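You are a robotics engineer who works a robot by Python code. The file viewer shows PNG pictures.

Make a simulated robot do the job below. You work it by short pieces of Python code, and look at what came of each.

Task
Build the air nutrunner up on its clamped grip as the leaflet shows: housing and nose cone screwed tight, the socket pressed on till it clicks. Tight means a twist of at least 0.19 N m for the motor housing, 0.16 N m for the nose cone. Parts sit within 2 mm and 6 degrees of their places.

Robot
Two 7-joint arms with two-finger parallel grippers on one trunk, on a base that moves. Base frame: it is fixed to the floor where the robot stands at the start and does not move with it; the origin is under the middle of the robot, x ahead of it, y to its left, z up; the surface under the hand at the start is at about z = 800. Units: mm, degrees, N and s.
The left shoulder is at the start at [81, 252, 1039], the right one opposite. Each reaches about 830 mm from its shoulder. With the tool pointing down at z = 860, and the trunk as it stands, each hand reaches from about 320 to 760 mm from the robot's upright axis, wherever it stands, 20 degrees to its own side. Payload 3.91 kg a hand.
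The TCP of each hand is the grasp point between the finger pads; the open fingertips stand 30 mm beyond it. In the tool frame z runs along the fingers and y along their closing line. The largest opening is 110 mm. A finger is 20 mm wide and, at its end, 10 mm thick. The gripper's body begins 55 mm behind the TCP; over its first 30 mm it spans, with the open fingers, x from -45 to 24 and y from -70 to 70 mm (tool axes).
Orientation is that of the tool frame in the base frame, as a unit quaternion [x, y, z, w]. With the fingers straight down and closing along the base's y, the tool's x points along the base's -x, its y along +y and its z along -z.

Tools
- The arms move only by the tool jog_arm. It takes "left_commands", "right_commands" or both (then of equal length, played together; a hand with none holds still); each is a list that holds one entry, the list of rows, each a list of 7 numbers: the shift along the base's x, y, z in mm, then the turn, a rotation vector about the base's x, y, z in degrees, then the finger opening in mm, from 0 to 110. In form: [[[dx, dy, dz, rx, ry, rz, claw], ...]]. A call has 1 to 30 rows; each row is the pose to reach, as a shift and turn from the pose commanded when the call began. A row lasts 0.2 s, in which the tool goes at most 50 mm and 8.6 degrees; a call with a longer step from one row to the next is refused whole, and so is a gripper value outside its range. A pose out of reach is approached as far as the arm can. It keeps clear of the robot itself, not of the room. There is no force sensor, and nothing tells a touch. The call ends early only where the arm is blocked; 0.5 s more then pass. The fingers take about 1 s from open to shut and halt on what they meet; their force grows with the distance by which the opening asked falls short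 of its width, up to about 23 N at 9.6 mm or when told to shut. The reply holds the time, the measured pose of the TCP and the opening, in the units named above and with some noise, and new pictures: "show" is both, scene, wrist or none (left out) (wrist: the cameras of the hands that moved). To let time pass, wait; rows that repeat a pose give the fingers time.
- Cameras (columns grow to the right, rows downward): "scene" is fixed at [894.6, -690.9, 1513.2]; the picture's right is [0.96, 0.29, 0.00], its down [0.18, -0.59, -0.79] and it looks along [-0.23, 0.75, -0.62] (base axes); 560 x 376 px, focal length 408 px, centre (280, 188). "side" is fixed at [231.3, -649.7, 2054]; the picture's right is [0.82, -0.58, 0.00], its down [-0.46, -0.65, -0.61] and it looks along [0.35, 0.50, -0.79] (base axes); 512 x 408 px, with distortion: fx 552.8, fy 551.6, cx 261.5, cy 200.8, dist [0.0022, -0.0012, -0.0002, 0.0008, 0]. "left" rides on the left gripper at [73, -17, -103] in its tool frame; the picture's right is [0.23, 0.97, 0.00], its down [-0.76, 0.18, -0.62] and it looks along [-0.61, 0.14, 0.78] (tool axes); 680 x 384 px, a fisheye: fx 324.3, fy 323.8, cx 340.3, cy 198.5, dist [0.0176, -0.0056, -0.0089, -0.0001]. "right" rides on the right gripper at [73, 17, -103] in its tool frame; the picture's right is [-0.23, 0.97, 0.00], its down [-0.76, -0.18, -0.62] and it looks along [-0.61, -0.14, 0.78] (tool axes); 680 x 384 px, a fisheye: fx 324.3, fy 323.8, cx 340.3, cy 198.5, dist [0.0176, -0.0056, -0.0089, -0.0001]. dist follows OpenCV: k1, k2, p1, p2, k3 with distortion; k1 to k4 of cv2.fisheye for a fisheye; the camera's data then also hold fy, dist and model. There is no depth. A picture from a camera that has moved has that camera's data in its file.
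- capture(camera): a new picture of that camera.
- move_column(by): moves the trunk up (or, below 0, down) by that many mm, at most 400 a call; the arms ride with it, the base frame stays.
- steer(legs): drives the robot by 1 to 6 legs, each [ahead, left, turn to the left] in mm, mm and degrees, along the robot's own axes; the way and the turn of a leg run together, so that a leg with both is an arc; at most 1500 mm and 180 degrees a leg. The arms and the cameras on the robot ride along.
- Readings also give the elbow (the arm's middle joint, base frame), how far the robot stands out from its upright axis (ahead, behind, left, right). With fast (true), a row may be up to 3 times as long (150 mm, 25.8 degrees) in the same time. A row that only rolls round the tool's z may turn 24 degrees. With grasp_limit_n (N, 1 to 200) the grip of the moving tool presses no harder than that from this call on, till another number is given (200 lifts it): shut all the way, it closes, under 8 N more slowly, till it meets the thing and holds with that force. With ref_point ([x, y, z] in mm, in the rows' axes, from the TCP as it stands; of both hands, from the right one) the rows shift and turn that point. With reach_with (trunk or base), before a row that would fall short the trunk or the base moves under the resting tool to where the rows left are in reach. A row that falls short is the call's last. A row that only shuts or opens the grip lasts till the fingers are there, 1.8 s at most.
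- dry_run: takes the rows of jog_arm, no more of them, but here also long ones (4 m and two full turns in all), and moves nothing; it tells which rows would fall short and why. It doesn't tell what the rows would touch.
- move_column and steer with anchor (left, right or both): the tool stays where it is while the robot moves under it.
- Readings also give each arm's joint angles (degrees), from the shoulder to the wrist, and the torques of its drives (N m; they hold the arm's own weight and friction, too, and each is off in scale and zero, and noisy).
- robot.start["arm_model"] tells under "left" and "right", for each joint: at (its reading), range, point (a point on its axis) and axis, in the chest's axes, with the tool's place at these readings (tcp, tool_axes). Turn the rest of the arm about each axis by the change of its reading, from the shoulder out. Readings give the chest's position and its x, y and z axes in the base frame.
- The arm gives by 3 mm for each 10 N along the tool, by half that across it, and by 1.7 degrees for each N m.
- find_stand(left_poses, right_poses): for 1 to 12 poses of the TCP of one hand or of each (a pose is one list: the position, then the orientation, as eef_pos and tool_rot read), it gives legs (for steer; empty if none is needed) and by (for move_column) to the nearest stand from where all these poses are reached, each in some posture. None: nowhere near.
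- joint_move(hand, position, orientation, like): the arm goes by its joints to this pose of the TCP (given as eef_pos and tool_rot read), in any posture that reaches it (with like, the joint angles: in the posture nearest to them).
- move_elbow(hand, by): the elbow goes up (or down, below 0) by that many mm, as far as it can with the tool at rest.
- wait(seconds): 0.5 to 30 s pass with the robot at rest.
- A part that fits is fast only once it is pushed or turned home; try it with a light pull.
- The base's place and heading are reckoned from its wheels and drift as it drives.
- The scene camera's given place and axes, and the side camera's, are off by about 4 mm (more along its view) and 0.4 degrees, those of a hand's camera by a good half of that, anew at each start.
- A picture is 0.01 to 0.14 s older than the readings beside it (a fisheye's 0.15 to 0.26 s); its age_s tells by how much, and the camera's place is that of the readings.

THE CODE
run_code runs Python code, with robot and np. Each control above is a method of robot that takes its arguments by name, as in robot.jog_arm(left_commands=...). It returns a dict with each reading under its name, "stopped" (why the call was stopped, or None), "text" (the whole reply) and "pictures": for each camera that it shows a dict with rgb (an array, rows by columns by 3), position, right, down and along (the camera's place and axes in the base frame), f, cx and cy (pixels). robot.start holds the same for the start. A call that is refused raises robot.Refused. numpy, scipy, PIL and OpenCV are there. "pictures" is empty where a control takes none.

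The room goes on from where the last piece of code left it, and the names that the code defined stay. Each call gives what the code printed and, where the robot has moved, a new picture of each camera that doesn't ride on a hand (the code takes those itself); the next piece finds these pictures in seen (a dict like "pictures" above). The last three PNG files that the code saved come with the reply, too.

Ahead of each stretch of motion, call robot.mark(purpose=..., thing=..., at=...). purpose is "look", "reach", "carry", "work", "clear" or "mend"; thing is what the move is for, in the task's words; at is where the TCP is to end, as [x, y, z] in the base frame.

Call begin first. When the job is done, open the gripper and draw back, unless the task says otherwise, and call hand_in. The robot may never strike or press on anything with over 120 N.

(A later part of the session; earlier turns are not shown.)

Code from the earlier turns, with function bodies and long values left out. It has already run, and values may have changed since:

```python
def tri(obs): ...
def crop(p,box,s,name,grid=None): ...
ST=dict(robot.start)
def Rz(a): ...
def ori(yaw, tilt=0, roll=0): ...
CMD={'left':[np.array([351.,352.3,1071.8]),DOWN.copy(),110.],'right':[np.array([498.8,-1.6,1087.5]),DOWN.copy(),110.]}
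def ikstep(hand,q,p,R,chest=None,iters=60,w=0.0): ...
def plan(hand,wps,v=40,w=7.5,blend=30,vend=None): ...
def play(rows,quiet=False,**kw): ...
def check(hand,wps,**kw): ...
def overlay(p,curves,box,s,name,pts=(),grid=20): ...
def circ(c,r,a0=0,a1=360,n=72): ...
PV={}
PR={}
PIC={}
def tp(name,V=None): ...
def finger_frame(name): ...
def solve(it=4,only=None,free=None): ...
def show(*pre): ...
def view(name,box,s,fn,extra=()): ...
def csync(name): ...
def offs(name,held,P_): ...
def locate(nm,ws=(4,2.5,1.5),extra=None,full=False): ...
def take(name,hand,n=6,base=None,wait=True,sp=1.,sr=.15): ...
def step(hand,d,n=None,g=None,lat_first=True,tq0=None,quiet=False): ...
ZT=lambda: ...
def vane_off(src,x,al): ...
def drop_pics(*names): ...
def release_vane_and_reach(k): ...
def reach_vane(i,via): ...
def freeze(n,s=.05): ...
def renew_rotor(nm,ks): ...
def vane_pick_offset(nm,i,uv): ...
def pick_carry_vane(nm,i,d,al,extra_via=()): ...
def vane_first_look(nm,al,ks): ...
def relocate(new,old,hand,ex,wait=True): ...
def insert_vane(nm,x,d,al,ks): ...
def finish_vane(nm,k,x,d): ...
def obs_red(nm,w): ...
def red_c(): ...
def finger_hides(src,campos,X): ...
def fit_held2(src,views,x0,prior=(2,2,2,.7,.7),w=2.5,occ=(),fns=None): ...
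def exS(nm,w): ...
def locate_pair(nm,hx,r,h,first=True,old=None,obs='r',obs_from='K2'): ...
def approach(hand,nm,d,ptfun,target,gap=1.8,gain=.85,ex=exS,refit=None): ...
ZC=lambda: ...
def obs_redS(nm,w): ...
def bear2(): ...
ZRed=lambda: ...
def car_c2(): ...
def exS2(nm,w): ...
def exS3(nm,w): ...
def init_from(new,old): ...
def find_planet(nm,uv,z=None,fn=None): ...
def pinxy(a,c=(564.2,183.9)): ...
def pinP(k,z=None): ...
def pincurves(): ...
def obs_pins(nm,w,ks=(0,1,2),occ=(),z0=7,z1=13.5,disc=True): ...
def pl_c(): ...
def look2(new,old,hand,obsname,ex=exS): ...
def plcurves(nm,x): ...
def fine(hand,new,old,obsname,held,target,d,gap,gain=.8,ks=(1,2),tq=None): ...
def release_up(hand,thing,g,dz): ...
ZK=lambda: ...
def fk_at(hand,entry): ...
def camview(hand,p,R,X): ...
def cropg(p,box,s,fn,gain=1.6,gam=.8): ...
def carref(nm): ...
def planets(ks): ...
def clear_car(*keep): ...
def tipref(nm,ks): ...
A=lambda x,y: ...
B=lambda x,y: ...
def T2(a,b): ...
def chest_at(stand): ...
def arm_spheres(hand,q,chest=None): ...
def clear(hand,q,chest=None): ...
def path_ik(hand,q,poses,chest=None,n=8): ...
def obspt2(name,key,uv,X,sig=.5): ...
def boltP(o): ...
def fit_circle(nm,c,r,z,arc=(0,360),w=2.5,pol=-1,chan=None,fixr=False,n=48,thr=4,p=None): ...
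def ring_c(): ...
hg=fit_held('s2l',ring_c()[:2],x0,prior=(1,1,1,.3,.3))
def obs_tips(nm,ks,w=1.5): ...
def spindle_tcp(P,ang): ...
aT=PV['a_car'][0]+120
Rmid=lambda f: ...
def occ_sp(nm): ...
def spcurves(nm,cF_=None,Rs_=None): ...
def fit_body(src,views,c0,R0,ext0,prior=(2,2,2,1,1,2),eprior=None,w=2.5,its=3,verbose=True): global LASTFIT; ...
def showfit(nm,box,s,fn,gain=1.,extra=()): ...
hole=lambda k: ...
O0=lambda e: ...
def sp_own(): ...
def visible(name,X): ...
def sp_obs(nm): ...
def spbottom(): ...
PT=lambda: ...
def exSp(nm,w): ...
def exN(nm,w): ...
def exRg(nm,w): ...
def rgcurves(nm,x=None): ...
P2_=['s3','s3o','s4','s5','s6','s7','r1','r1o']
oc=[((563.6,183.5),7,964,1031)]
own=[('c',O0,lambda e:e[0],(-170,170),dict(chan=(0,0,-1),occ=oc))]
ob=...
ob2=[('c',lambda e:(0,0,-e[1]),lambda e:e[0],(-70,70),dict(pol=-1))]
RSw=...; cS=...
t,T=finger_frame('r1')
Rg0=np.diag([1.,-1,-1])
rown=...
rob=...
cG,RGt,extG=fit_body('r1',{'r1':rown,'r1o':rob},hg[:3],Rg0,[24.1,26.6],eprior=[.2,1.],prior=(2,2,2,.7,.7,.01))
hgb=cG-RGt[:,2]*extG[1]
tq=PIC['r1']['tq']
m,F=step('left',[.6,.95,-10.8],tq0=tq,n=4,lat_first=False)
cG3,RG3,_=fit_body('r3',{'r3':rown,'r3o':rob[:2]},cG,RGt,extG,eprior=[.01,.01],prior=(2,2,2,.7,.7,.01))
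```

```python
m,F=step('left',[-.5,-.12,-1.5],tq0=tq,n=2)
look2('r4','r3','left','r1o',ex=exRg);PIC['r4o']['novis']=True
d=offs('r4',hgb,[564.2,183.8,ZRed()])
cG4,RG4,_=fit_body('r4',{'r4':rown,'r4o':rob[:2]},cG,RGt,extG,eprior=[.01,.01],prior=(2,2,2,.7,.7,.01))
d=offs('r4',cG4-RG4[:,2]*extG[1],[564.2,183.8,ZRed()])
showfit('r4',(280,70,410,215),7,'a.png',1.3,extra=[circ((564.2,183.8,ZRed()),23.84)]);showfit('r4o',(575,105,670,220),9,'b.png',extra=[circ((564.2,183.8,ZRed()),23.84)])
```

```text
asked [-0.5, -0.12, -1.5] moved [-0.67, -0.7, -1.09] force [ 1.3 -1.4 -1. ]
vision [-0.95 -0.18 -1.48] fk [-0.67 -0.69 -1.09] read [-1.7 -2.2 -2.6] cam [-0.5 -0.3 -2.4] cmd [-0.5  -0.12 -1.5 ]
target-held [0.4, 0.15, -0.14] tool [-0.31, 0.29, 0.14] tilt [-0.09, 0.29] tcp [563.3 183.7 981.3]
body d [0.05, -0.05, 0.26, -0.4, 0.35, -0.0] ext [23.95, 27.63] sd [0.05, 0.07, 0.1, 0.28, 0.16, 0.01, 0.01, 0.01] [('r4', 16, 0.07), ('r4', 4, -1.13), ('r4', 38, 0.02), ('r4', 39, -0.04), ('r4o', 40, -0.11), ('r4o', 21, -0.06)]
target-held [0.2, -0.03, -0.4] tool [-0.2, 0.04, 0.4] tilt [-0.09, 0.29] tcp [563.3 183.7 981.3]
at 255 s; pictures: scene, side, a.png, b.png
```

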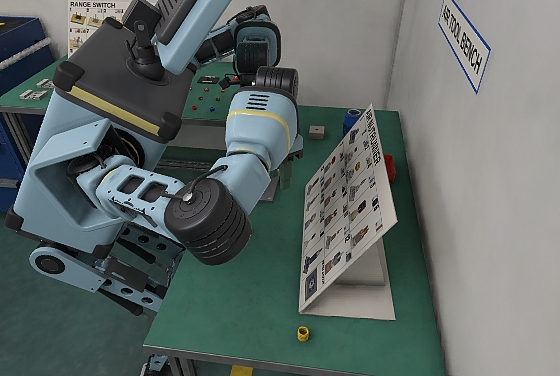

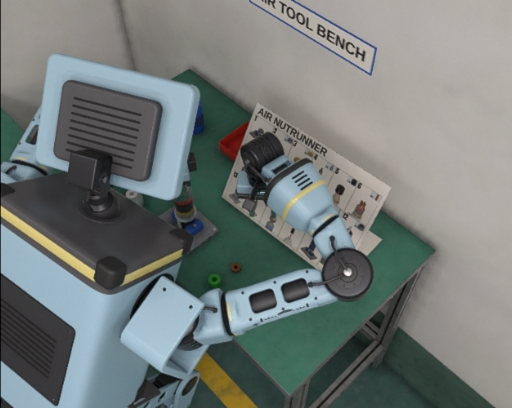

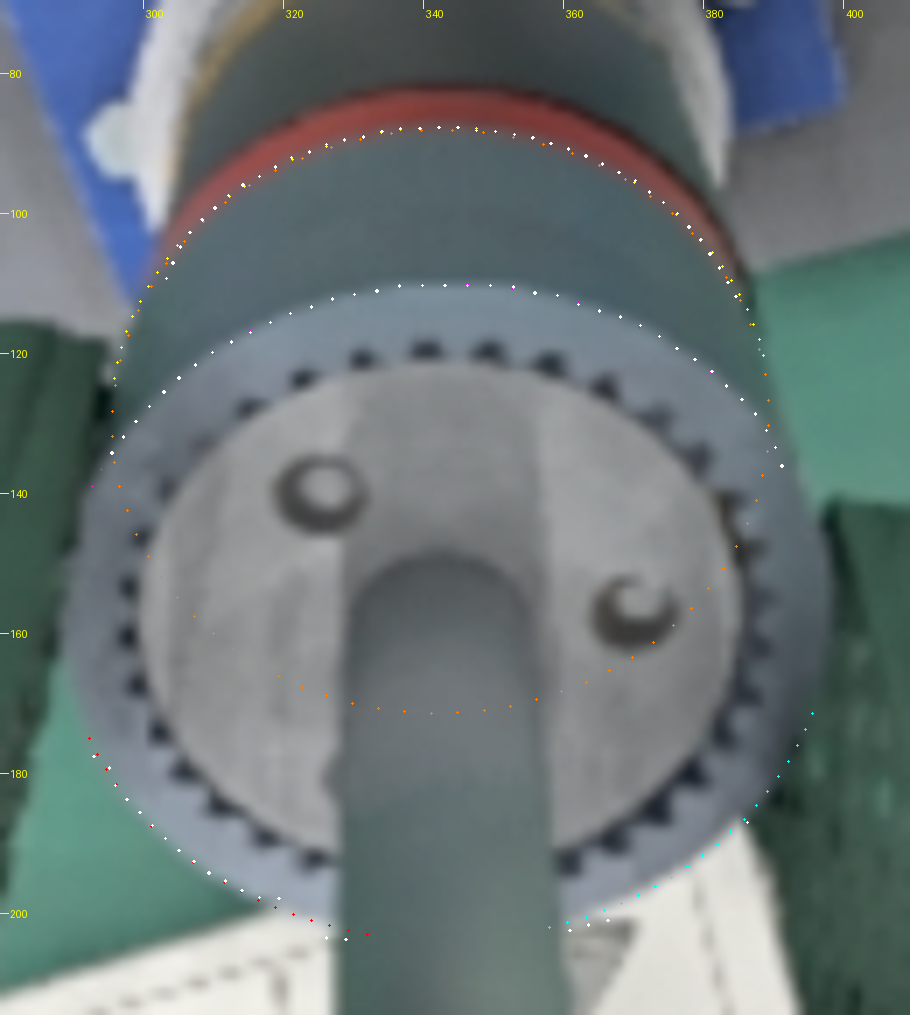

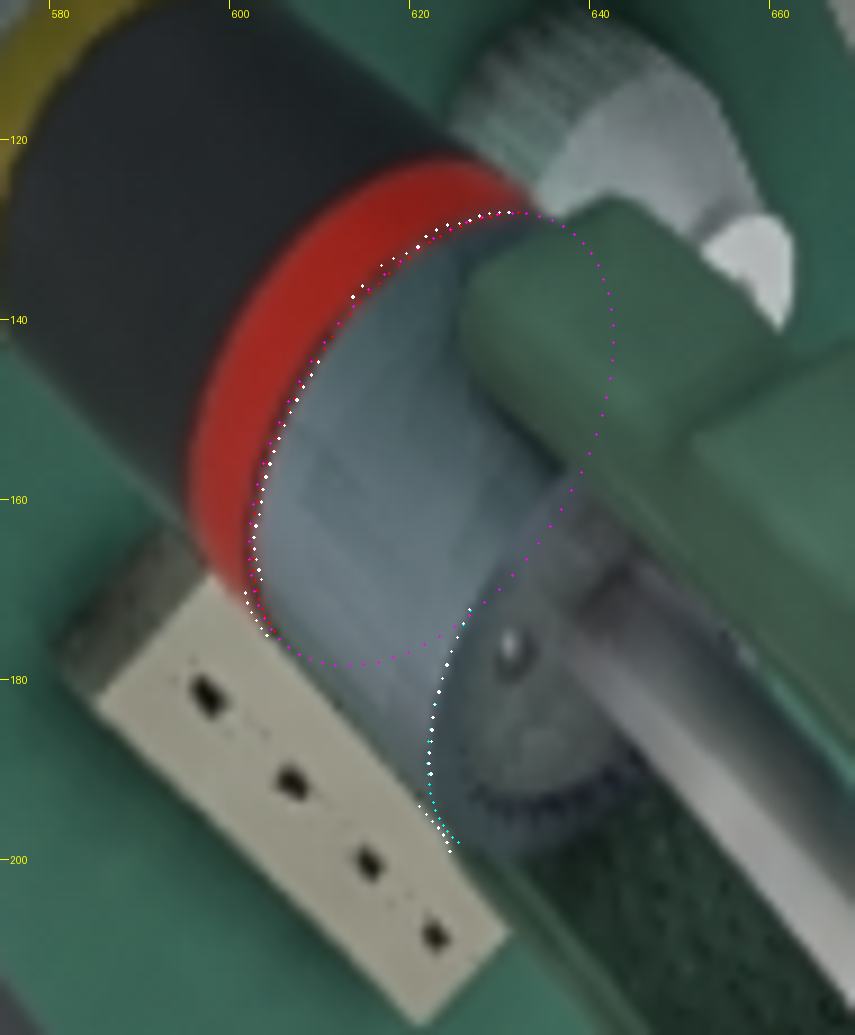

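```python
print('spindle top',tri([(tp('r1'),345.3,214.0),(tp('s7'),338.2,116.2)]))
crop(cropg(PIC['r1'],None,None,None,1.5),(320,170,370,230),12,'c.png',grid=10)
init_from('K3l','P2')
print('neck top',tri([(tp('b2l'),487.2,208.7),(tp('P2'),660.3,192.2)]))
def hcurves(c,hb=96,hn=108,r=29,rn=19):
    return [circ(np.r_[c[:2],ZT()],r),circ(np.r_[c[:2],ZT()+hb],r),circ(np.r_[c[:2],ZT()+hn],rn),circ(np.r_[c[:2],ZT()+hn],rn-3.5)]
X,_=tri([(tp('b2l'),487.2,208.7),(tp('P2'),660.3,192.2)])
overlay(cropg(tp('b2l'),None,None,None,1.4),hcurves(X,X[2]-ZT()-12,X[2]-ZT()),(415,115,530,240),8,'a.png')
overlay(cropg(tp('P2'),None,None,None,1.4),hcurves(X,X[2]-ZT()-12,X[2]-ZT()),(585,115,680,220),9,'b.png')
```

```text
spindle top (array([ 564.8,  182.7, 1030.7]), [array([-1.4,  0.2]), array([ 1. , -0.1])])
neck top (array([772. , 498.5, 906.7]), [array([ 0.2, -0.6]), array([-0.1,  0.5])])
at 255 s; pictures: c.png, a.png, b.png
```

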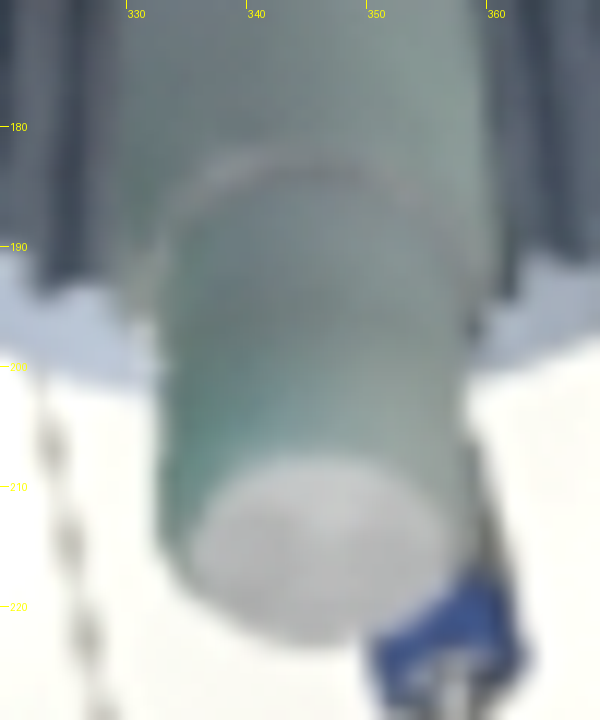

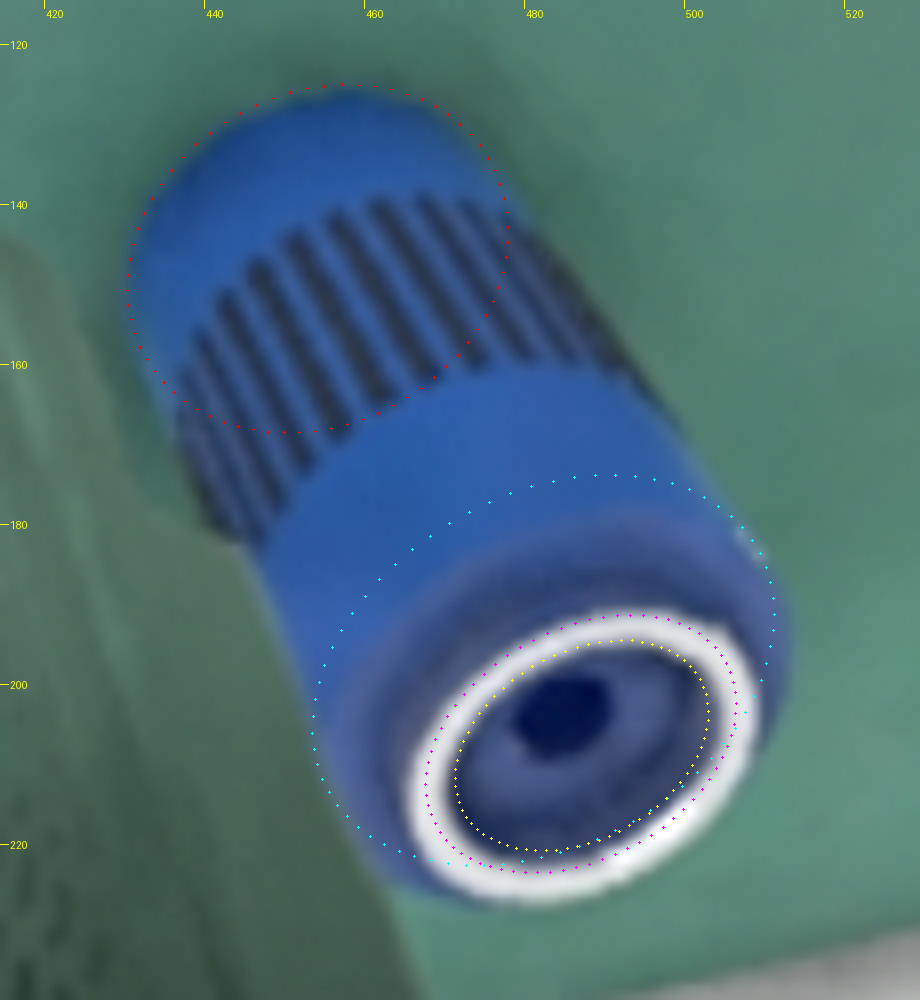

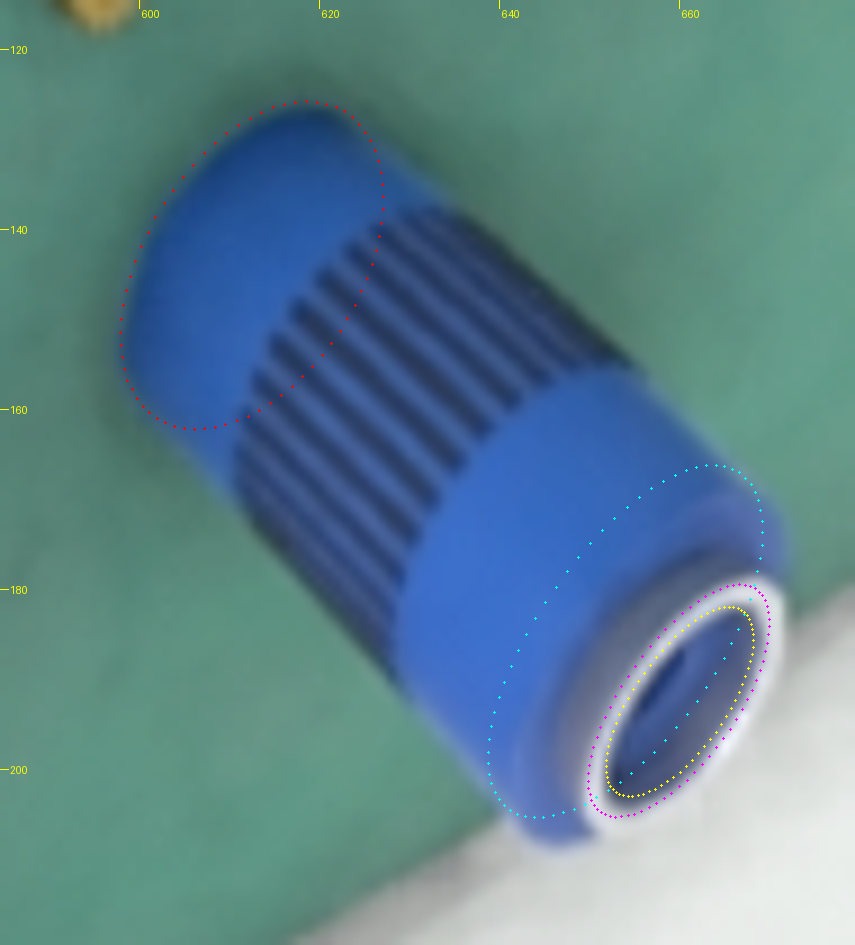

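```python
csync('r4');c,Rc,g0=CMD['left'];HC=np.array([772.5,499.])
robot.mark(purpose='clear',thing='ring gear',at=(c+[0,0,92]).round(1).tolist())
RH=ori(125);hovH=np.r_[HC,975.]
Lw=[(c+[0,0,92],ori(-5),70,32),((660,330,1060),ori(60),76),(hovH+[0,0,25],ori(118),82),(hovH,RH,82)]
CMD['left'][2]=62.;check('left',Lw,w=8.3);Lr=plan('left',Lw,w=8.3,blend=14);CMD['left'][2]=g0
print(len(Lr),[x[0].round(0).tolist() for x in Lr[:8]])
play({'left':[(c,Rc,52),(c,Rc,62)]+Lr[:4]},quiet=True)
robot.mark(purpose='reach',thing='motor housing',at=[772.5,499,915])
play({'left':Lr[4:]})
take('h1','left');init_from('h1','r4');take('h1o','right',wait=False)
for k in ['position','right','down','along','_R']: PIC['h1o'][k]=PIC['r1o'][k]
PV['d_h1o'][:]=PV['d_r1o'];PIC['h1o']['novis']=True
print(finger_frame('h1')[0],PV['d_h1'])
overlay(cropg(tp('h1'),None,None,None,1.3),hcurves(HC,99,108,28.7,21),(240,0,450,190),5,'a.png')
overlay(tp('h1o'),[circ((564.2,183.8,ZRed()),23.9),circ((564.2,183.8,ZRed()+27.6),23.95),circ((564.2,183.8,961.4),18.7)],(575,105,680,230),8,'b.png')
```

```text
20 rows; every row is in reach
20 [[563.0, 184.0, 1004.0], [563.0, 184.0, 1035.0], [564.0, 185.0, 1066.0], [573.0, 199.0, 1072.0], [585.0, 217.0, 1070.0], [597.0, 235.0, 1069.0], [609.0, 253.0, 1067.0], [621.0, 271.0, 1065.0]]
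left t 260.9 pos [774.2 496.8 970.8] meas-cmd [1.7, -2.2, -4.2] drot [-0.1, 0.05, -0.03] open 81.8 q [140.0, 18.0, -107.0, 42.0, -71.0, 94.0, -53.0]
[772.6 499.6 975.5] [-1.8  2.5  0.5 -0.1 -0.1 -0.1]
at 261 s; pictures: scene, side, a.png, b.png
```

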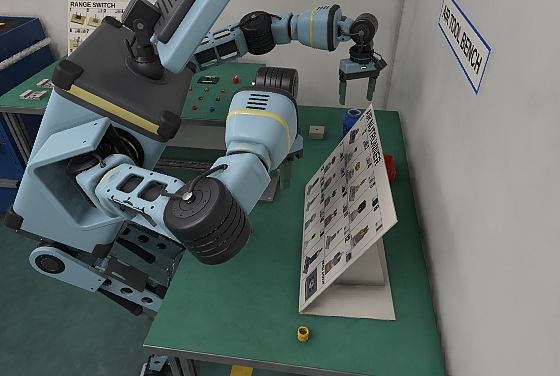

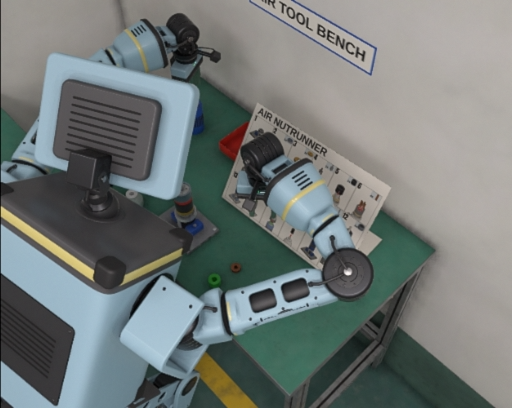

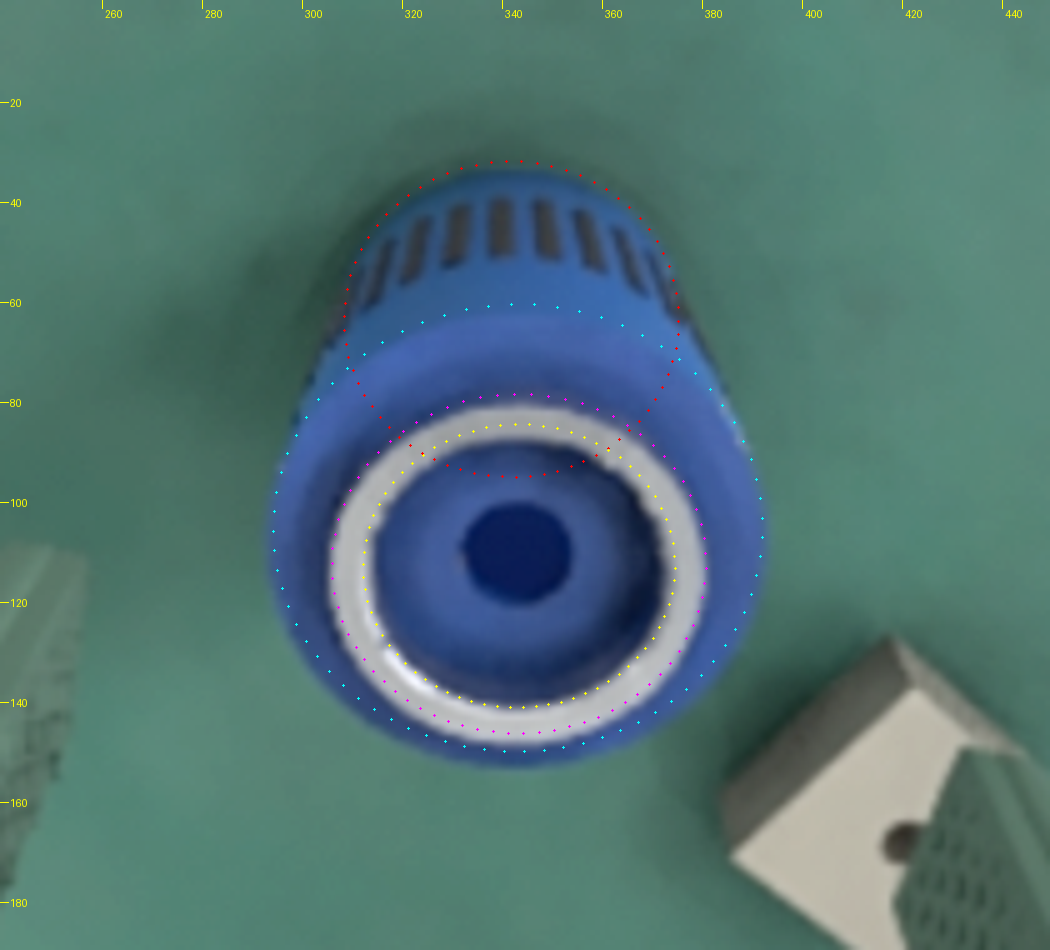

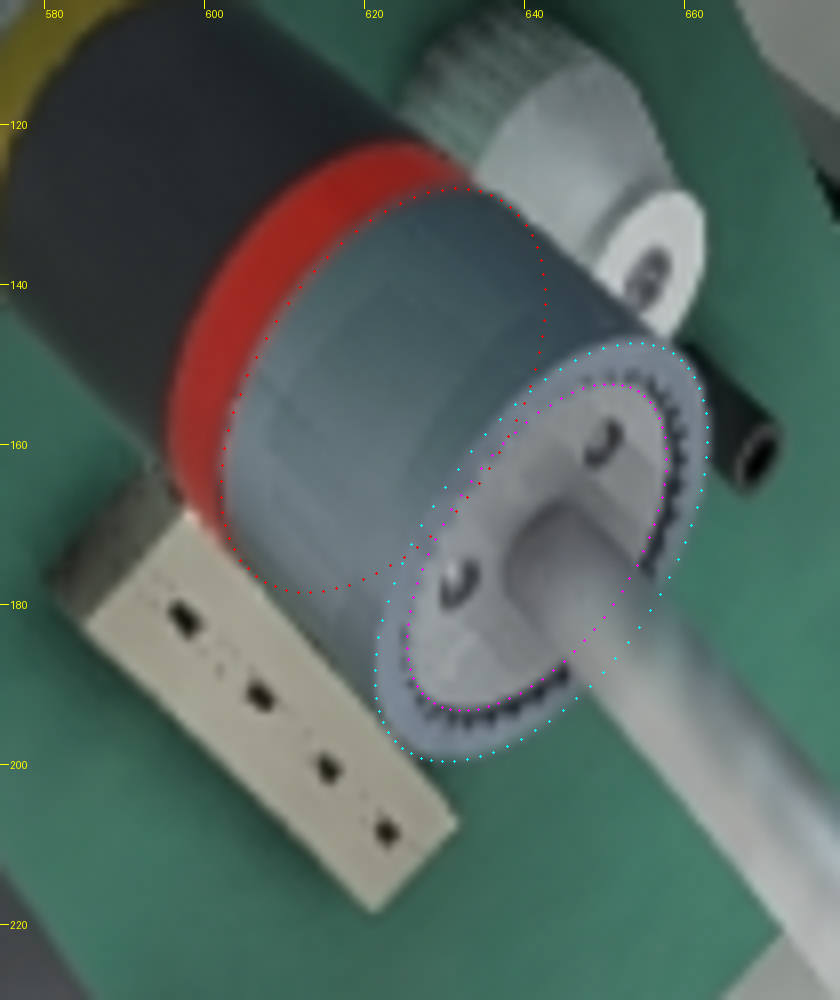

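```python
# e: r body, h body, r neck, r neck inner, h neck, r hole, h floor
BL=dict(chan=(0,1,-1))
def h_items(kind):
    it=[('c',lambda e:(0,0,e[4]),lambda e:e[2],(0,355),dict(chan=(-1,0,0))),('c',lambda e:(0,0,e[4]),lambda e:e[3],(0,355),dict(chan=(1,0,0)))]
    if kind in('h1','b2l'): it+=[('c',lambda e:(0,0,e[6]),lambda e:e[5],(90,270) if kind=='h1' else (110,250),dict(pol=1))]
    it+=[('c',O0,lambda e:e[0],(-60,60),BL),('c',lambda e:(0,0,e[1]),lambda e:e[0],(95,265) if kind=='h1' else (90,120),BL)]
    it+=[('s',lambda e:e[0],70,95,s,BL) for s in (1,-1)]
    return it
cH,RHw,extH=fit_body(None,{k:h_items(k) for k in('h1','b2l','P2')},np.r_[HC+[-.6,.8],ZT()],np.eye(3),[28.7,99,21,16.8,108,6.6,99],eprior=[1,3,1,1,3,1,4],prior=(3,3,.3,.01,.01,.01),w=3.5,its=4)
print(cH);showfit('h1',(270,15,420,165),7,'a.png',1.3);showfit('b2l',(415,115,530,240),7,'b.png',1.3)
cH1,_,e1=fit_body(None,{'h1':h_items('h1')},cH,np.eye(3),extH,eprior=[.1,.5,.1,.1,.2,.3,1],prior=(3,3,3,.01,.01,.01));print(cH1)
```

```text
body d [0.25, -0.47, 0.44, 0.0, 0.0, 0.0] ext [28.57, 102.34, 20.31, 16.97, 107.16, 6.44, 101.96] sd [0.06, 0.06, 0.23, 0.01, 0.01, 0.01, 0.05, 0.34, 0.1, 0.09, 0.25, 0.17, 0.61] [('h1', 37, -0.02), ('h1', 56, -0.18), ('h1', 16, -0.07), ('h1', 44, 0.93), ('h1', 60, -0.17), ('h1', 14, -0.1), ('h1', 14, -0.22), ('b2l', 43, 0.14), ('b2l', 46, 0.34), ('b2l', 6, 0.9), ('b2l', 48, 0.08), ('b2l', 14, 0.7), ('P2', 51, -0.42), ('P2', 60, 0.13), ('P2', 47, -0.06), ('P2', 12, -0.02), ('P2', 14, -0.98), ('P2', 14, -0.04)]
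[772.2 499.3 800.8]
body d [-2.41, 2.11, -5.53, -0.0, 0.0, -0.0] ext [29.86, 100.4, 21.55, 17.69, 107.15, 6.5, 100.81] sd [0.58, 0.48, 1.79, 0.01, 0.01, 0.01, 0.32, 0.38, 0.23, 0.2, 0.2, 0.17, 0.57] [('h1', 60, -0.1), ('h1', 54, 0.11), ('h1', 16, 0.01), ('h1', 44, 0.07), ('h1', 60, -0.04), ('h1', 14, 0.12), ('h1', 14, -0.3)]
[769.7 501.4 795.3]
at 261 s; pictures: a.png, b.png
```

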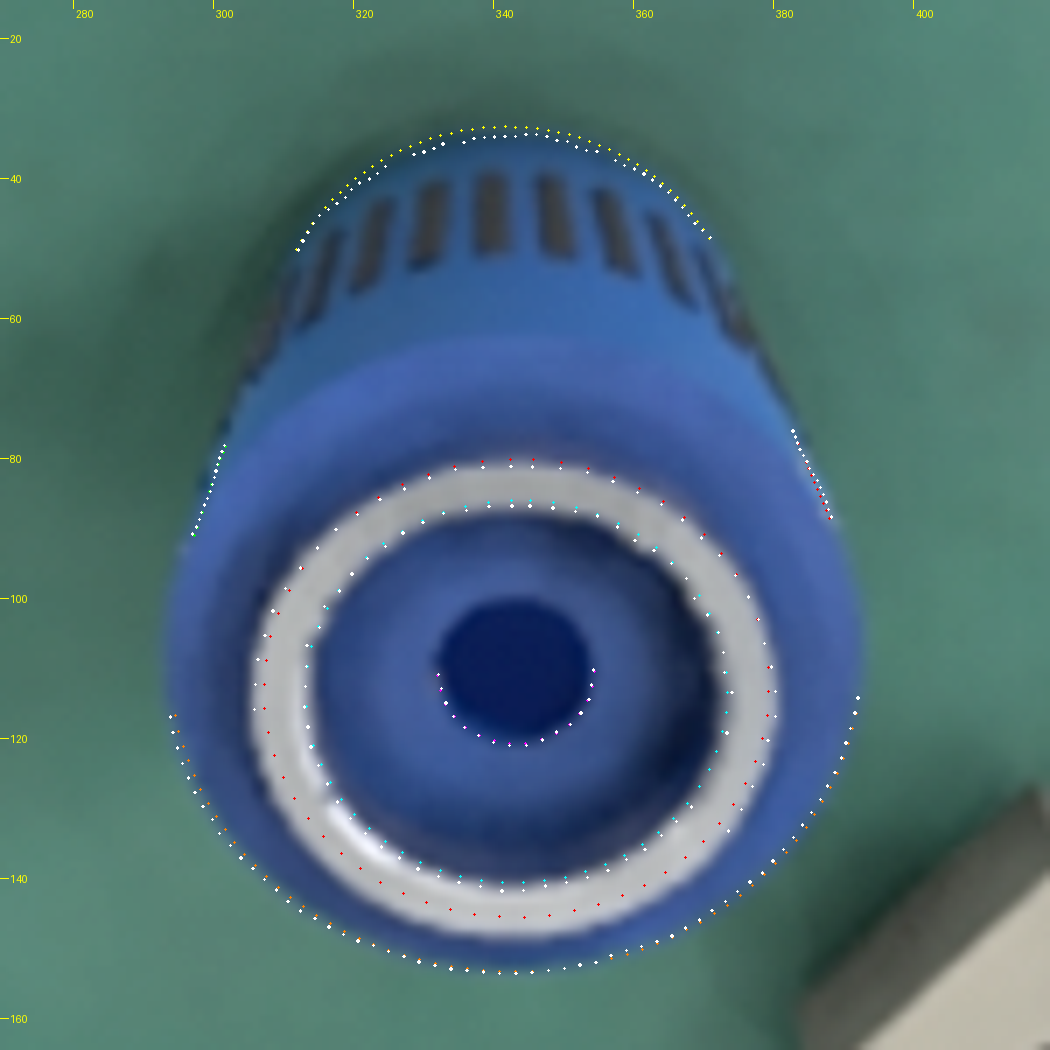

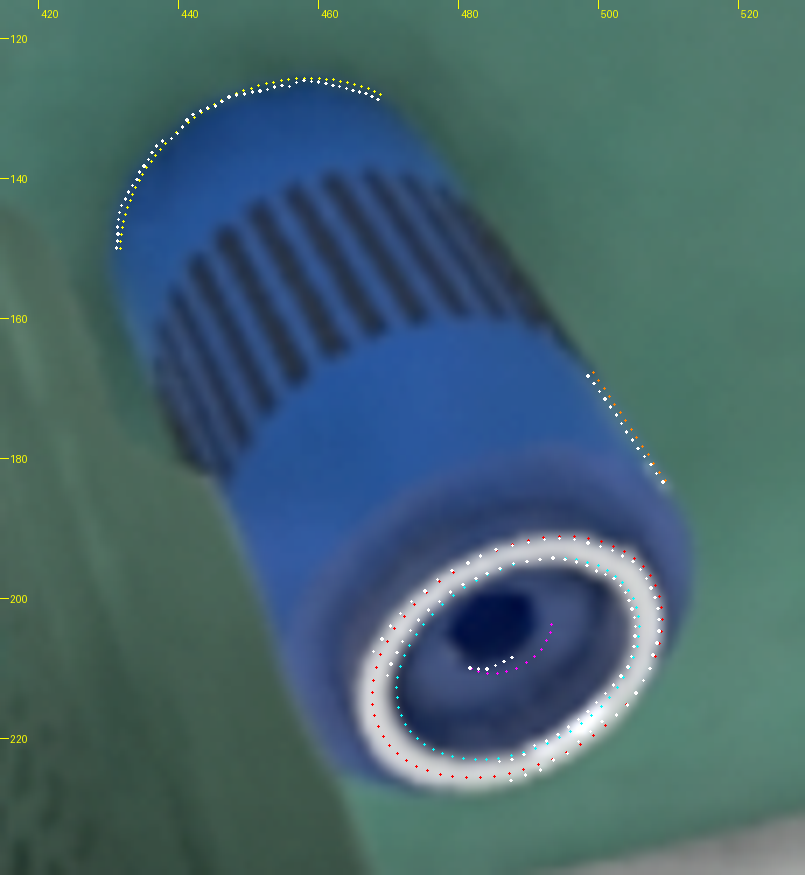

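```python
cH1,_,e1=fit_body(None,{'h1':h_items('h1')},np.r_[771.6,499.7,ZT()],np.eye(3),[29,100,21,17.2,107,6.5,100],eprior=[.5,2,.5,.5,1,.3,2],prior=(3,3,.02,.01,.01,.01));print(cH1)
csync('h1');pgH=np.r_[cH1[:2],ZT()+84+31.6]
Lr=plan('left',[(pgH,RH,76)],v=22)+[(pgH,RH,66),(pgH,RH,50),(pgH,RH,50)]
play({'left':Lr})
take('h2','left');init_from('h2','h1');t,T=finger_frame('h2');print(t,pgH)
def h_own(bg=BL): return [('c',lambda e:(0,0,e[4]),lambda e:e[2],(0,355),dict(chan=(-1,0,0))),('c',lambda e:(0,0,e[4]),lambda e:e[3],(0,355),dict(chan=(1,0,0))),('c',O0,lambda e:e[0],(-60,60),bg),('c',lambda e:(0,0,e[1]),lambda e:e[0],(110,250),bg),('c',lambda e:(0,0,e[6]),lambda e:e[5],(90,270),dict(pol=1))]
cHt,RHt,e2=fit_body('h2',{'h2':h_own()},(cH1-t)@T,T.T,e1,eprior=[.3,1,.3,.3,.5,.3,1],prior=(2,2,1.5,.4,.4,.01),w=3.5)
print(cHt,cHt+RHt[:,2]*100,np.degrees(RHt[:2,2]));showfit('h2',(255,15,435,230),5,'a.png',1.3)
```

```text
body d [-0.87, 0.91, -0.0, -0.0, 0.0, -0.0] ext [29.41, 98.2, 21.19, 17.4, 104.94, 6.45, 98.53] sd [0.21, 0.17, 0.02, 0.01, 0.01, 0.01, 0.15, 0.74, 0.11, 0.1, 0.64, 0.15, 0.77] [('h1', 60, -0.1), ('h1', 55, 0.1), ('h1', 16, -0.01), ('h1', 44, 0.07), ('h1', 60, -0.05), ('h1', 14, 0.18), ('h1', 14, -0.33)]
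[770.7 500.6 800.4]
left t 263.6 pos [771.2 499.9 913. ] meas-cmd [0.47, -0.71, -3.01] drot [0.0, 0.0, 0.33] open 58.1 q [136.0, 21.0, -108.0, 49.0, -73.0, 88.0, -50.0]
[769.9 501.2 916.7] [770.7 500.6 916. ]
body d [0.48, -0.67, 1.07, 0.02, -0.53, -0.0] ext [29.3, 98.74, 21.21, 17.3, 105.45, 6.66, 98.2] sd [0.4, 0.33, 1.29, 0.19, 0.24, 0.01, 0.27, 0.89, 0.2, 0.17, 0.94, 0.26, 0.89] [('h2', 60, -0.15), ('h2', 59, 0.11), ('h2', 48, 0.08), ('h2', 49, -0.01), ('h2', 15, -0.02)]
[  1.4   0.  115.2] [ 1.2  0.4 15.2] [-0.1  0.2]
at 264 s; pictures: scene, side, a.png
```

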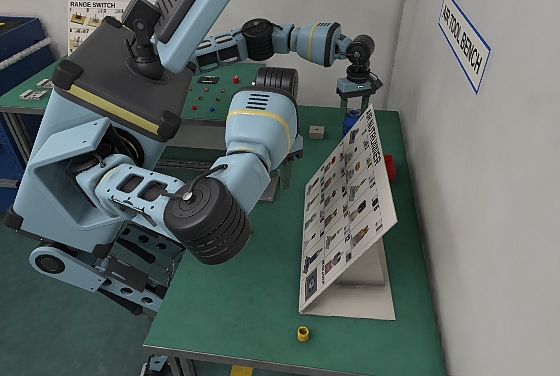

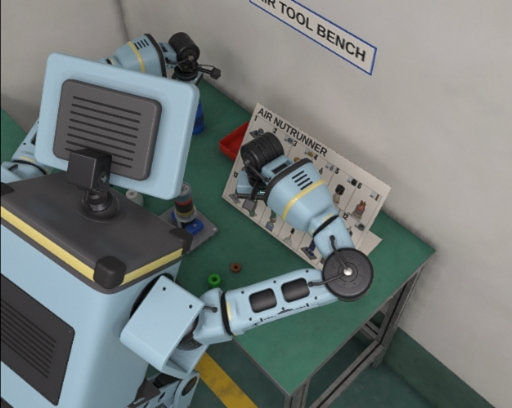

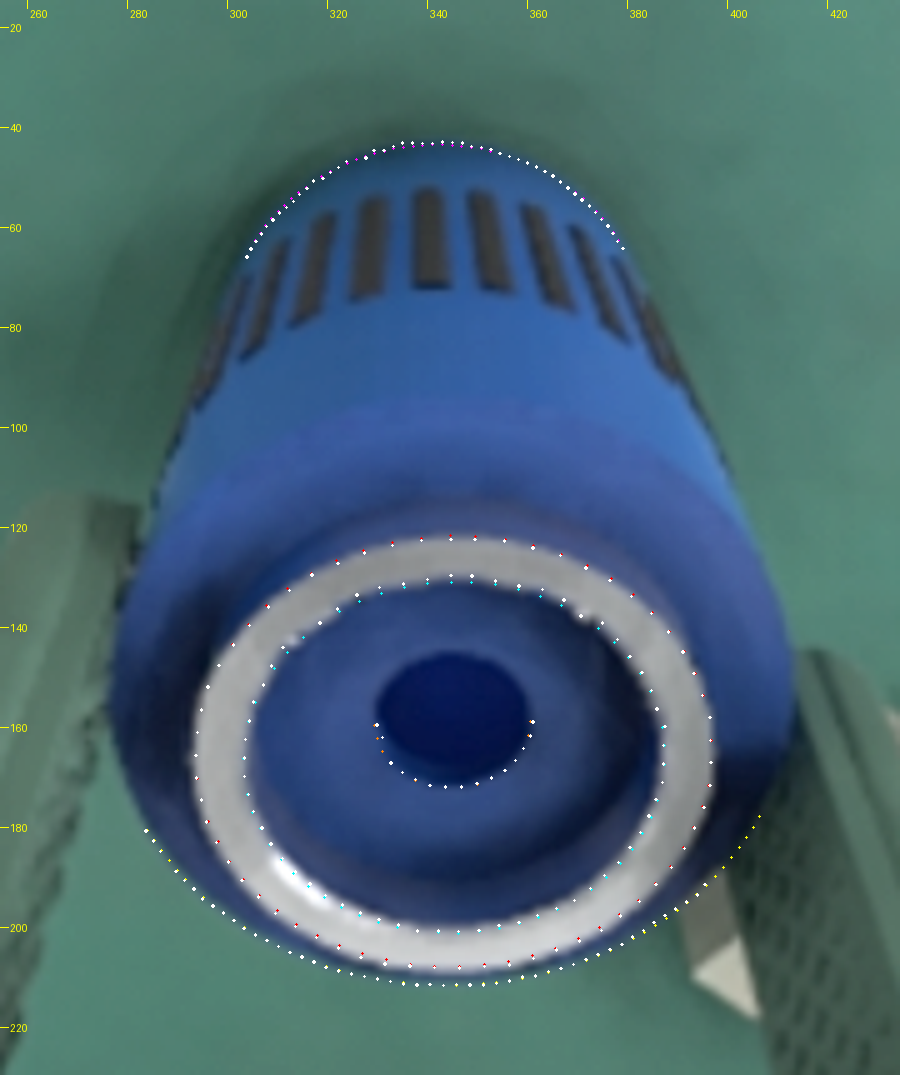

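```python
csync('h2');c,Rc,g0=CMD['left']
AX=np.array([564.2,183.8]);ZRing=ZRed()+27.6
def house_tcp(zb,yaw):
    R=ori(yaw);return np.r_[AX,zb]-R@cHt,R
Y0=262
hi,R0_=house_tcp(1030.7+11,Y0);lo,_=house_tcp(ZRing+9,Y0)
Lw=[(c+[-6,-8,60],ori(135),None,25),((660,330,1125),ori(200),None),(hi+[15,45,0],ori(248),None),(hi,R0_,None,14),(hi-[0,0,16],R0_,None,14),(lo,R0_,None,25)]
r=check('left',Lw,w=8.3,blend=12);Lr=plan('left',Lw,w=8.3,blend=12)
qq=np.array(ST['left_joint angles'])
for p,R,g in Lr:
    qq,e,m,pts=ikstep('left',qq,p,R,None,25,0.);print((p+R@cHt).round(0).tolist(),qq.round(0).tolist(),round(e,1))
```

```text
24 rows; every row is in reach
[769.0, 497.0, 822.0] [138.0, 22.0, -107.0, 50.0, -72.0, 90.0, -46.0] 0.0
[767.0, 494.0, 845.0] [140.0, 21.0, -107.0, 49.0, -71.0, 92.0, -42.0] 0.0
[760.0, 485.0, 868.0] [143.0, 22.0, -107.0, 51.0, -70.0, 94.0, -35.0] 0.0
[748.0, 465.0, 886.0] [146.0, 23.0, -107.0, 58.0, -69.0, 95.0, -23.0] 0.0
[735.0, 446.0, 904.0] [149.0, 24.0, -107.0, 63.0, -67.0, 95.0, -11.0] 0.0
[723.0, 426.0, 922.0] [151.0, 25.0, -107.0, 67.0, -65.0, 96.0, 1.0] 0.0
[710.0, 406.0, 941.0] [154.0, 25.0, -107.0, 71.0, -63.0, 97.0, 13.0] 0.0
[697.0, 386.0, 959.0] [157.0, 24.0, -106.0, 74.0, -61.0, 97.0, 24.0] 0.0
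[684.0, 366.0, 977.0] [160.0, 24.0, -106.0, 76.0, -58.0, 98.0, 34.0] 0.0
[672.0, 346.0, 995.0] [163.0, 23.0, -106.0, 78.0, -55.0, 98.0, 45.0] 0.0
[658.0, 327.0, 1010.0] [166.0, 22.0, -106.0, 79.0, -52.0, 99.0, 55.0] 0.0
[645.0, 310.0, 1016.0] [168.0, 22.0, -107.0, 82.0, -50.0, 98.0, 66.0] 0.0
[632.0, 293.0, 1021.0] [170.0, 21.0, -107.0, 85.0, -48.0, 97.0, 76.0] 0.0
[618.0, 276.0, 1027.0] [170.0, 21.0, -104.0, 87.0, -47.0, 97.0, 88.0] 0.1
[604.0, 260.0, 1032.0] [170.0, 21.0, -101.0, 89.0, -47.0, 98.0, 100.0] 0.1
[591.0, 243.0, 1037.0] [170.0, 20.0, -98.0, 90.0, -46.0, 99.0, 112.0] 0.1
[579.0, 226.0, 1041.0] [170.0, 19.0, -95.0, 92.0, -46.0, 99.0, 122.0] 0.1
[574.0, 214.0, 1042.0] [170.0, 18.0, -94.0, 92.0, -45.0, 99.0, 128.0] 0.0
[570.0, 201.0, 1042.0] [170.0, 17.0, -93.0, 92.0, -45.0, 99.0, 134.0] 0.0
[566.0, 188.0, 1041.0] [170.0, 16.0, -92.0, 92.0, -44.0, 98.0, 140.0] 0.0
[564.0, 184.0, 1030.0] [170.0, 16.0, -93.0, 94.0, -45.0, 96.0, 142.0] 0.0
[564.0, 184.0, 1009.0] [168.0, 16.0, -93.0, 98.0, -46.0, 94.0, 143.0] 0.0
[564.0, 184.0, 985.0] [167.0, 17.0, -95.0, 101.0, -48.0, 91.0, 144.0] 0.0
[564.0, 184.0, 972.0] [166.0, 17.0, -95.0, 103.0, -49.0, 89.0, 145.0] 0.0
at 264 s; pictures: scene, side
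```

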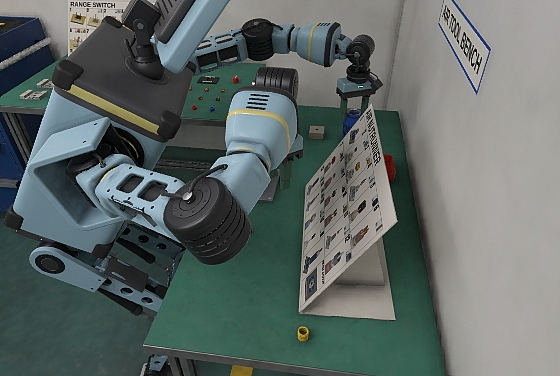

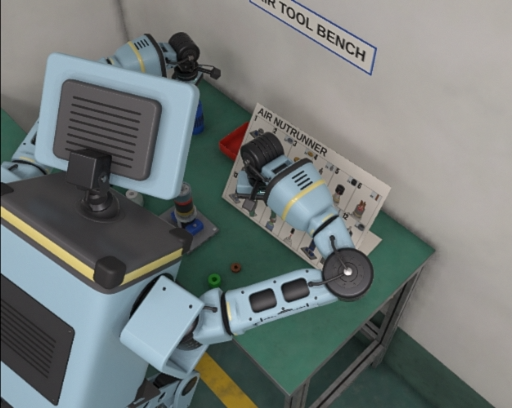

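```python
robot.mark(purpose='carry',thing='motor housing',at=lo.round(1).tolist())
play({'left':Lr})
def obs_pic(nm,src='r1o'):
    take(nm,PIC[src]['hand'],wait=False)
    for k in ['position','right','down','along','_R']: PIC[nm][k]=PIC[src][k]
    PV['d_'+nm][:]=PV['d_'+src];PIC[nm]['novis']=True
take('h3','left');init_from('h3','r4');obs_pic('h3o')
def exH(nm,w):
    t,T=finger_frame(nm);c=t+T@cHt;PIC[nm]['occ']=[(c[:2],31,c[2],c[2]+100)];exS(nm,w)
locate('h3',ws=(7,4,2.5,1.5),extra=exH);show('d_h3')
def hcur(nm,c=None,R=None,e=None):
    t,T=finger_frame(nm);c=cHt if c is None else c;R=RHt if R is None else R;e=e2 if e is None else e;f=lambda P_:t+(c+P_@R.T)@T.T
    return [f(circ((0,0,0),e[0])),f(circ((0,0,e[1]),e[0])),f(circ((0,0,e[4]),e[2]))]
view('h3',(170,0,520,260),3,'a.png',extra=hcur('h3'))
overlay(tp('h3o'),hcur('h3')+[circ(np.r_[AX,ZRing],23.95)],(540,80,680,280),5,'b.png')
d=offs('h3',cHt,np.r_[AX,ZRing])
```

```text
left t 269.3 pos [ 566.5  178.4 1082.7] meas-cmd [2.49, -4.03, -4.3] drot [-0.41, -0.05, 0.05] open 58.1 q [159.0, 17.0, -88.0, 102.0, -54.0, 94.0, 149.0]
d_h3 [0.26, 0.13, -0.29, 0.05, -0.07, 0.11] +- [0.42, 0.5, 0.49, 0.13, 0.09, 0.1]
target-held [-0.78, 1.17, -7.36] tool [1.08, -0.91, 7.36] tilt [-0.19, -0.27] tcp [ 565.2  181.8 1085.4]
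at 270 s; pictures: scene, side, a.png, b.png
```

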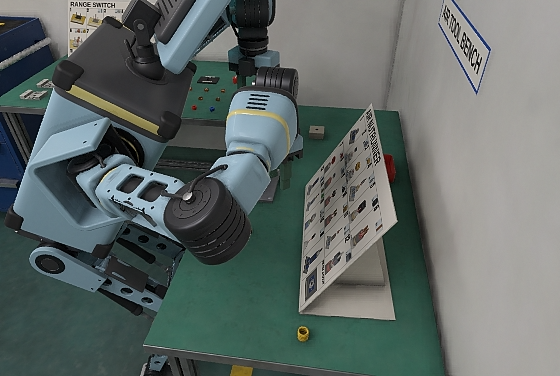

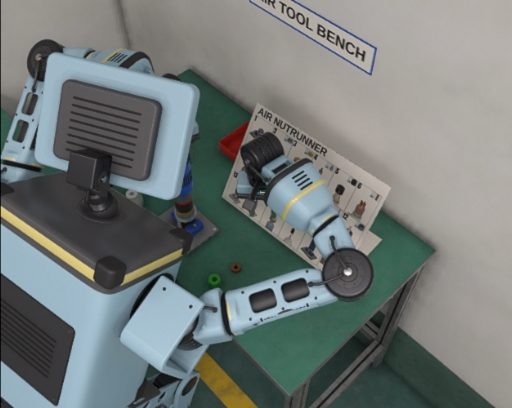

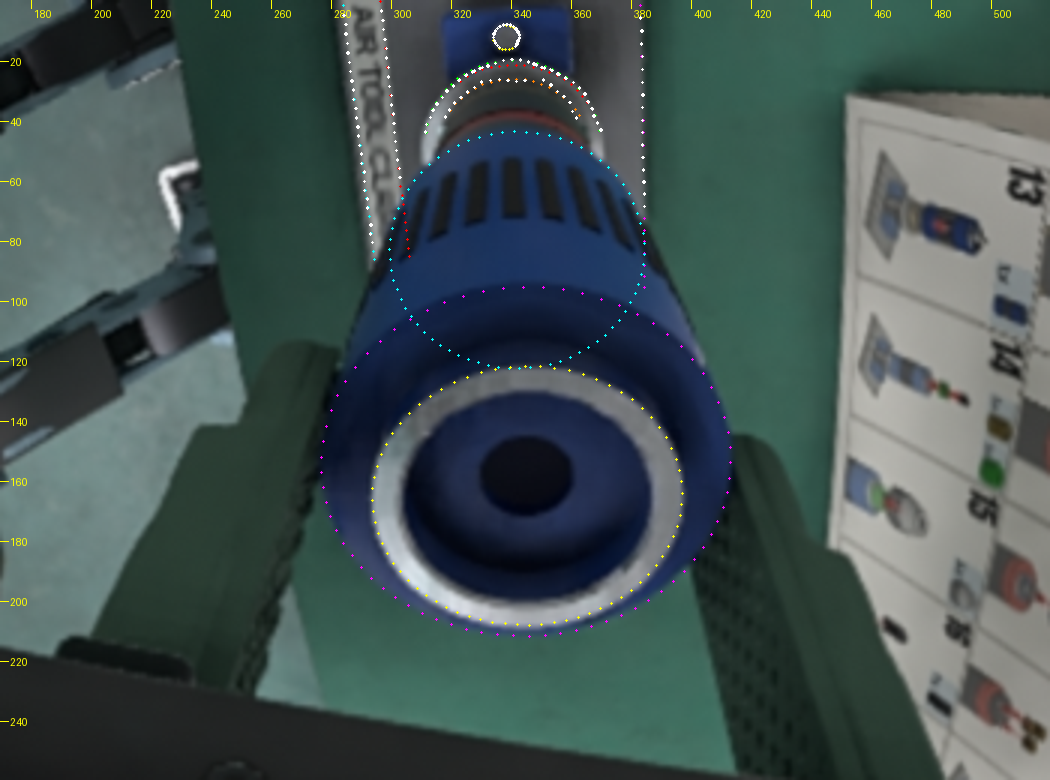

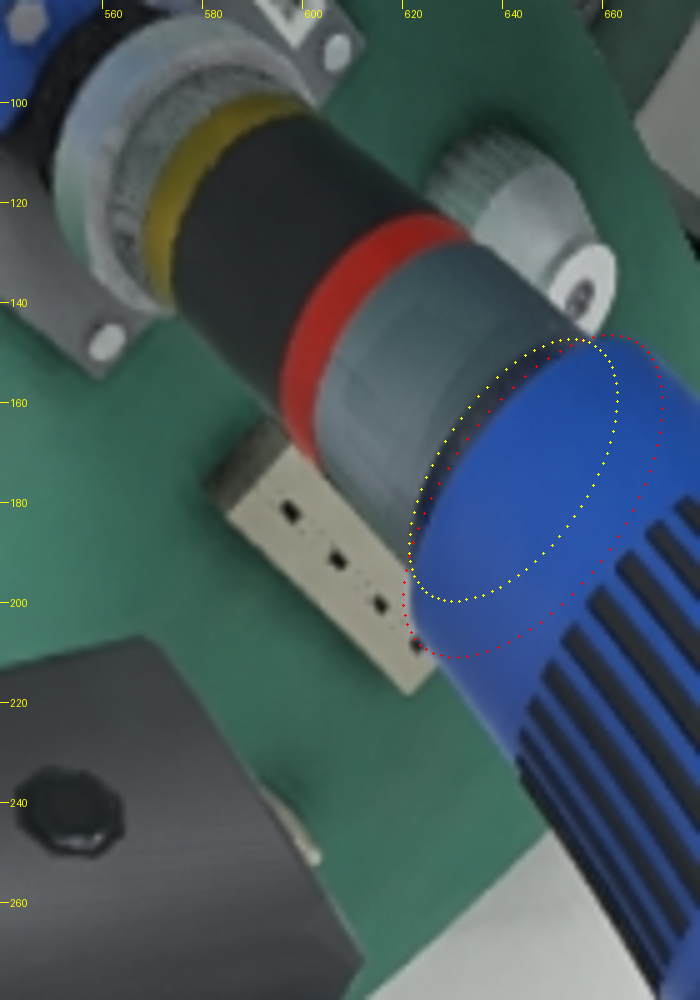

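```python
BL2=dict(chan=(.5,.5,-1))
def h_obs(): return [('c',O0,lambda e:e[0],(-85,85),BL2),('s',lambda e:e[0],3,22,1,BL2),('s',lambda e:e[0],3,22,-1,BL2),('s',lambda e:e[0],62,88,1,BL2),('s',lambda e:e[0],62,88,-1,BL2)]
c3_,R3_,e3=fit_body('h3',{'h3':h_own(BL2),'h3o':h_obs()},cHt+[0,0,-1],RHt,e2,eprior=[.4,1.5,.4,.4,1.5,.3,1.5],prior=(2,2,2,.7,.7,.01),w=3,its=4)
t,T=finger_frame('h3');print(c3_,'axis',np.degrees((T@R3_)[:2,2]),'top',t+T@(c3_+R3_[:,2]*98));d=offs('h3',c3_,np.r_[AX,ZRing])
showfit('h3',(255,15,435,230),5,'a.png',1.3);showfit('h3o',(590,130,680,310),6,'b.png',extra=[circ(np.r_[AX,ZRing],23.95)])
```

```text
body d [0.8, -0.04, -0.1, 0.22, -0.18, -0.0] ext [29.3, 98.33, 21.0, 17.81, 105.9, 6.78, 98.01] sd [0.1, 0.12, 0.17, 0.18, 0.22, 0.01, 0.08, 0.5, 0.16, 0.16, 0.77, 0.12, 0.76] [('h3', 60, 0.01), ('h3', 37, -0.09), ('h3', 41, -0.04), ('h3', 50, -0.04), ('h3', 16, -0.02), ('h3o', 60, 0.03), ('h3o', 14, 0.1), ('h3o', 4, -0.31), ('h3o', 5, 0.06)]
[  1.9  -0.6 114.3] axis [0.7 0.2] top [ 565.6  183.5 1069. ]
target-held [-0.23, 0.59, -8.27] tool [0.59, -0.29, 8.27] tilt [-0.19, -0.27] tcp [ 565.2  181.8 1085.4]
at 270 s; pictures: a.png, b.png
```

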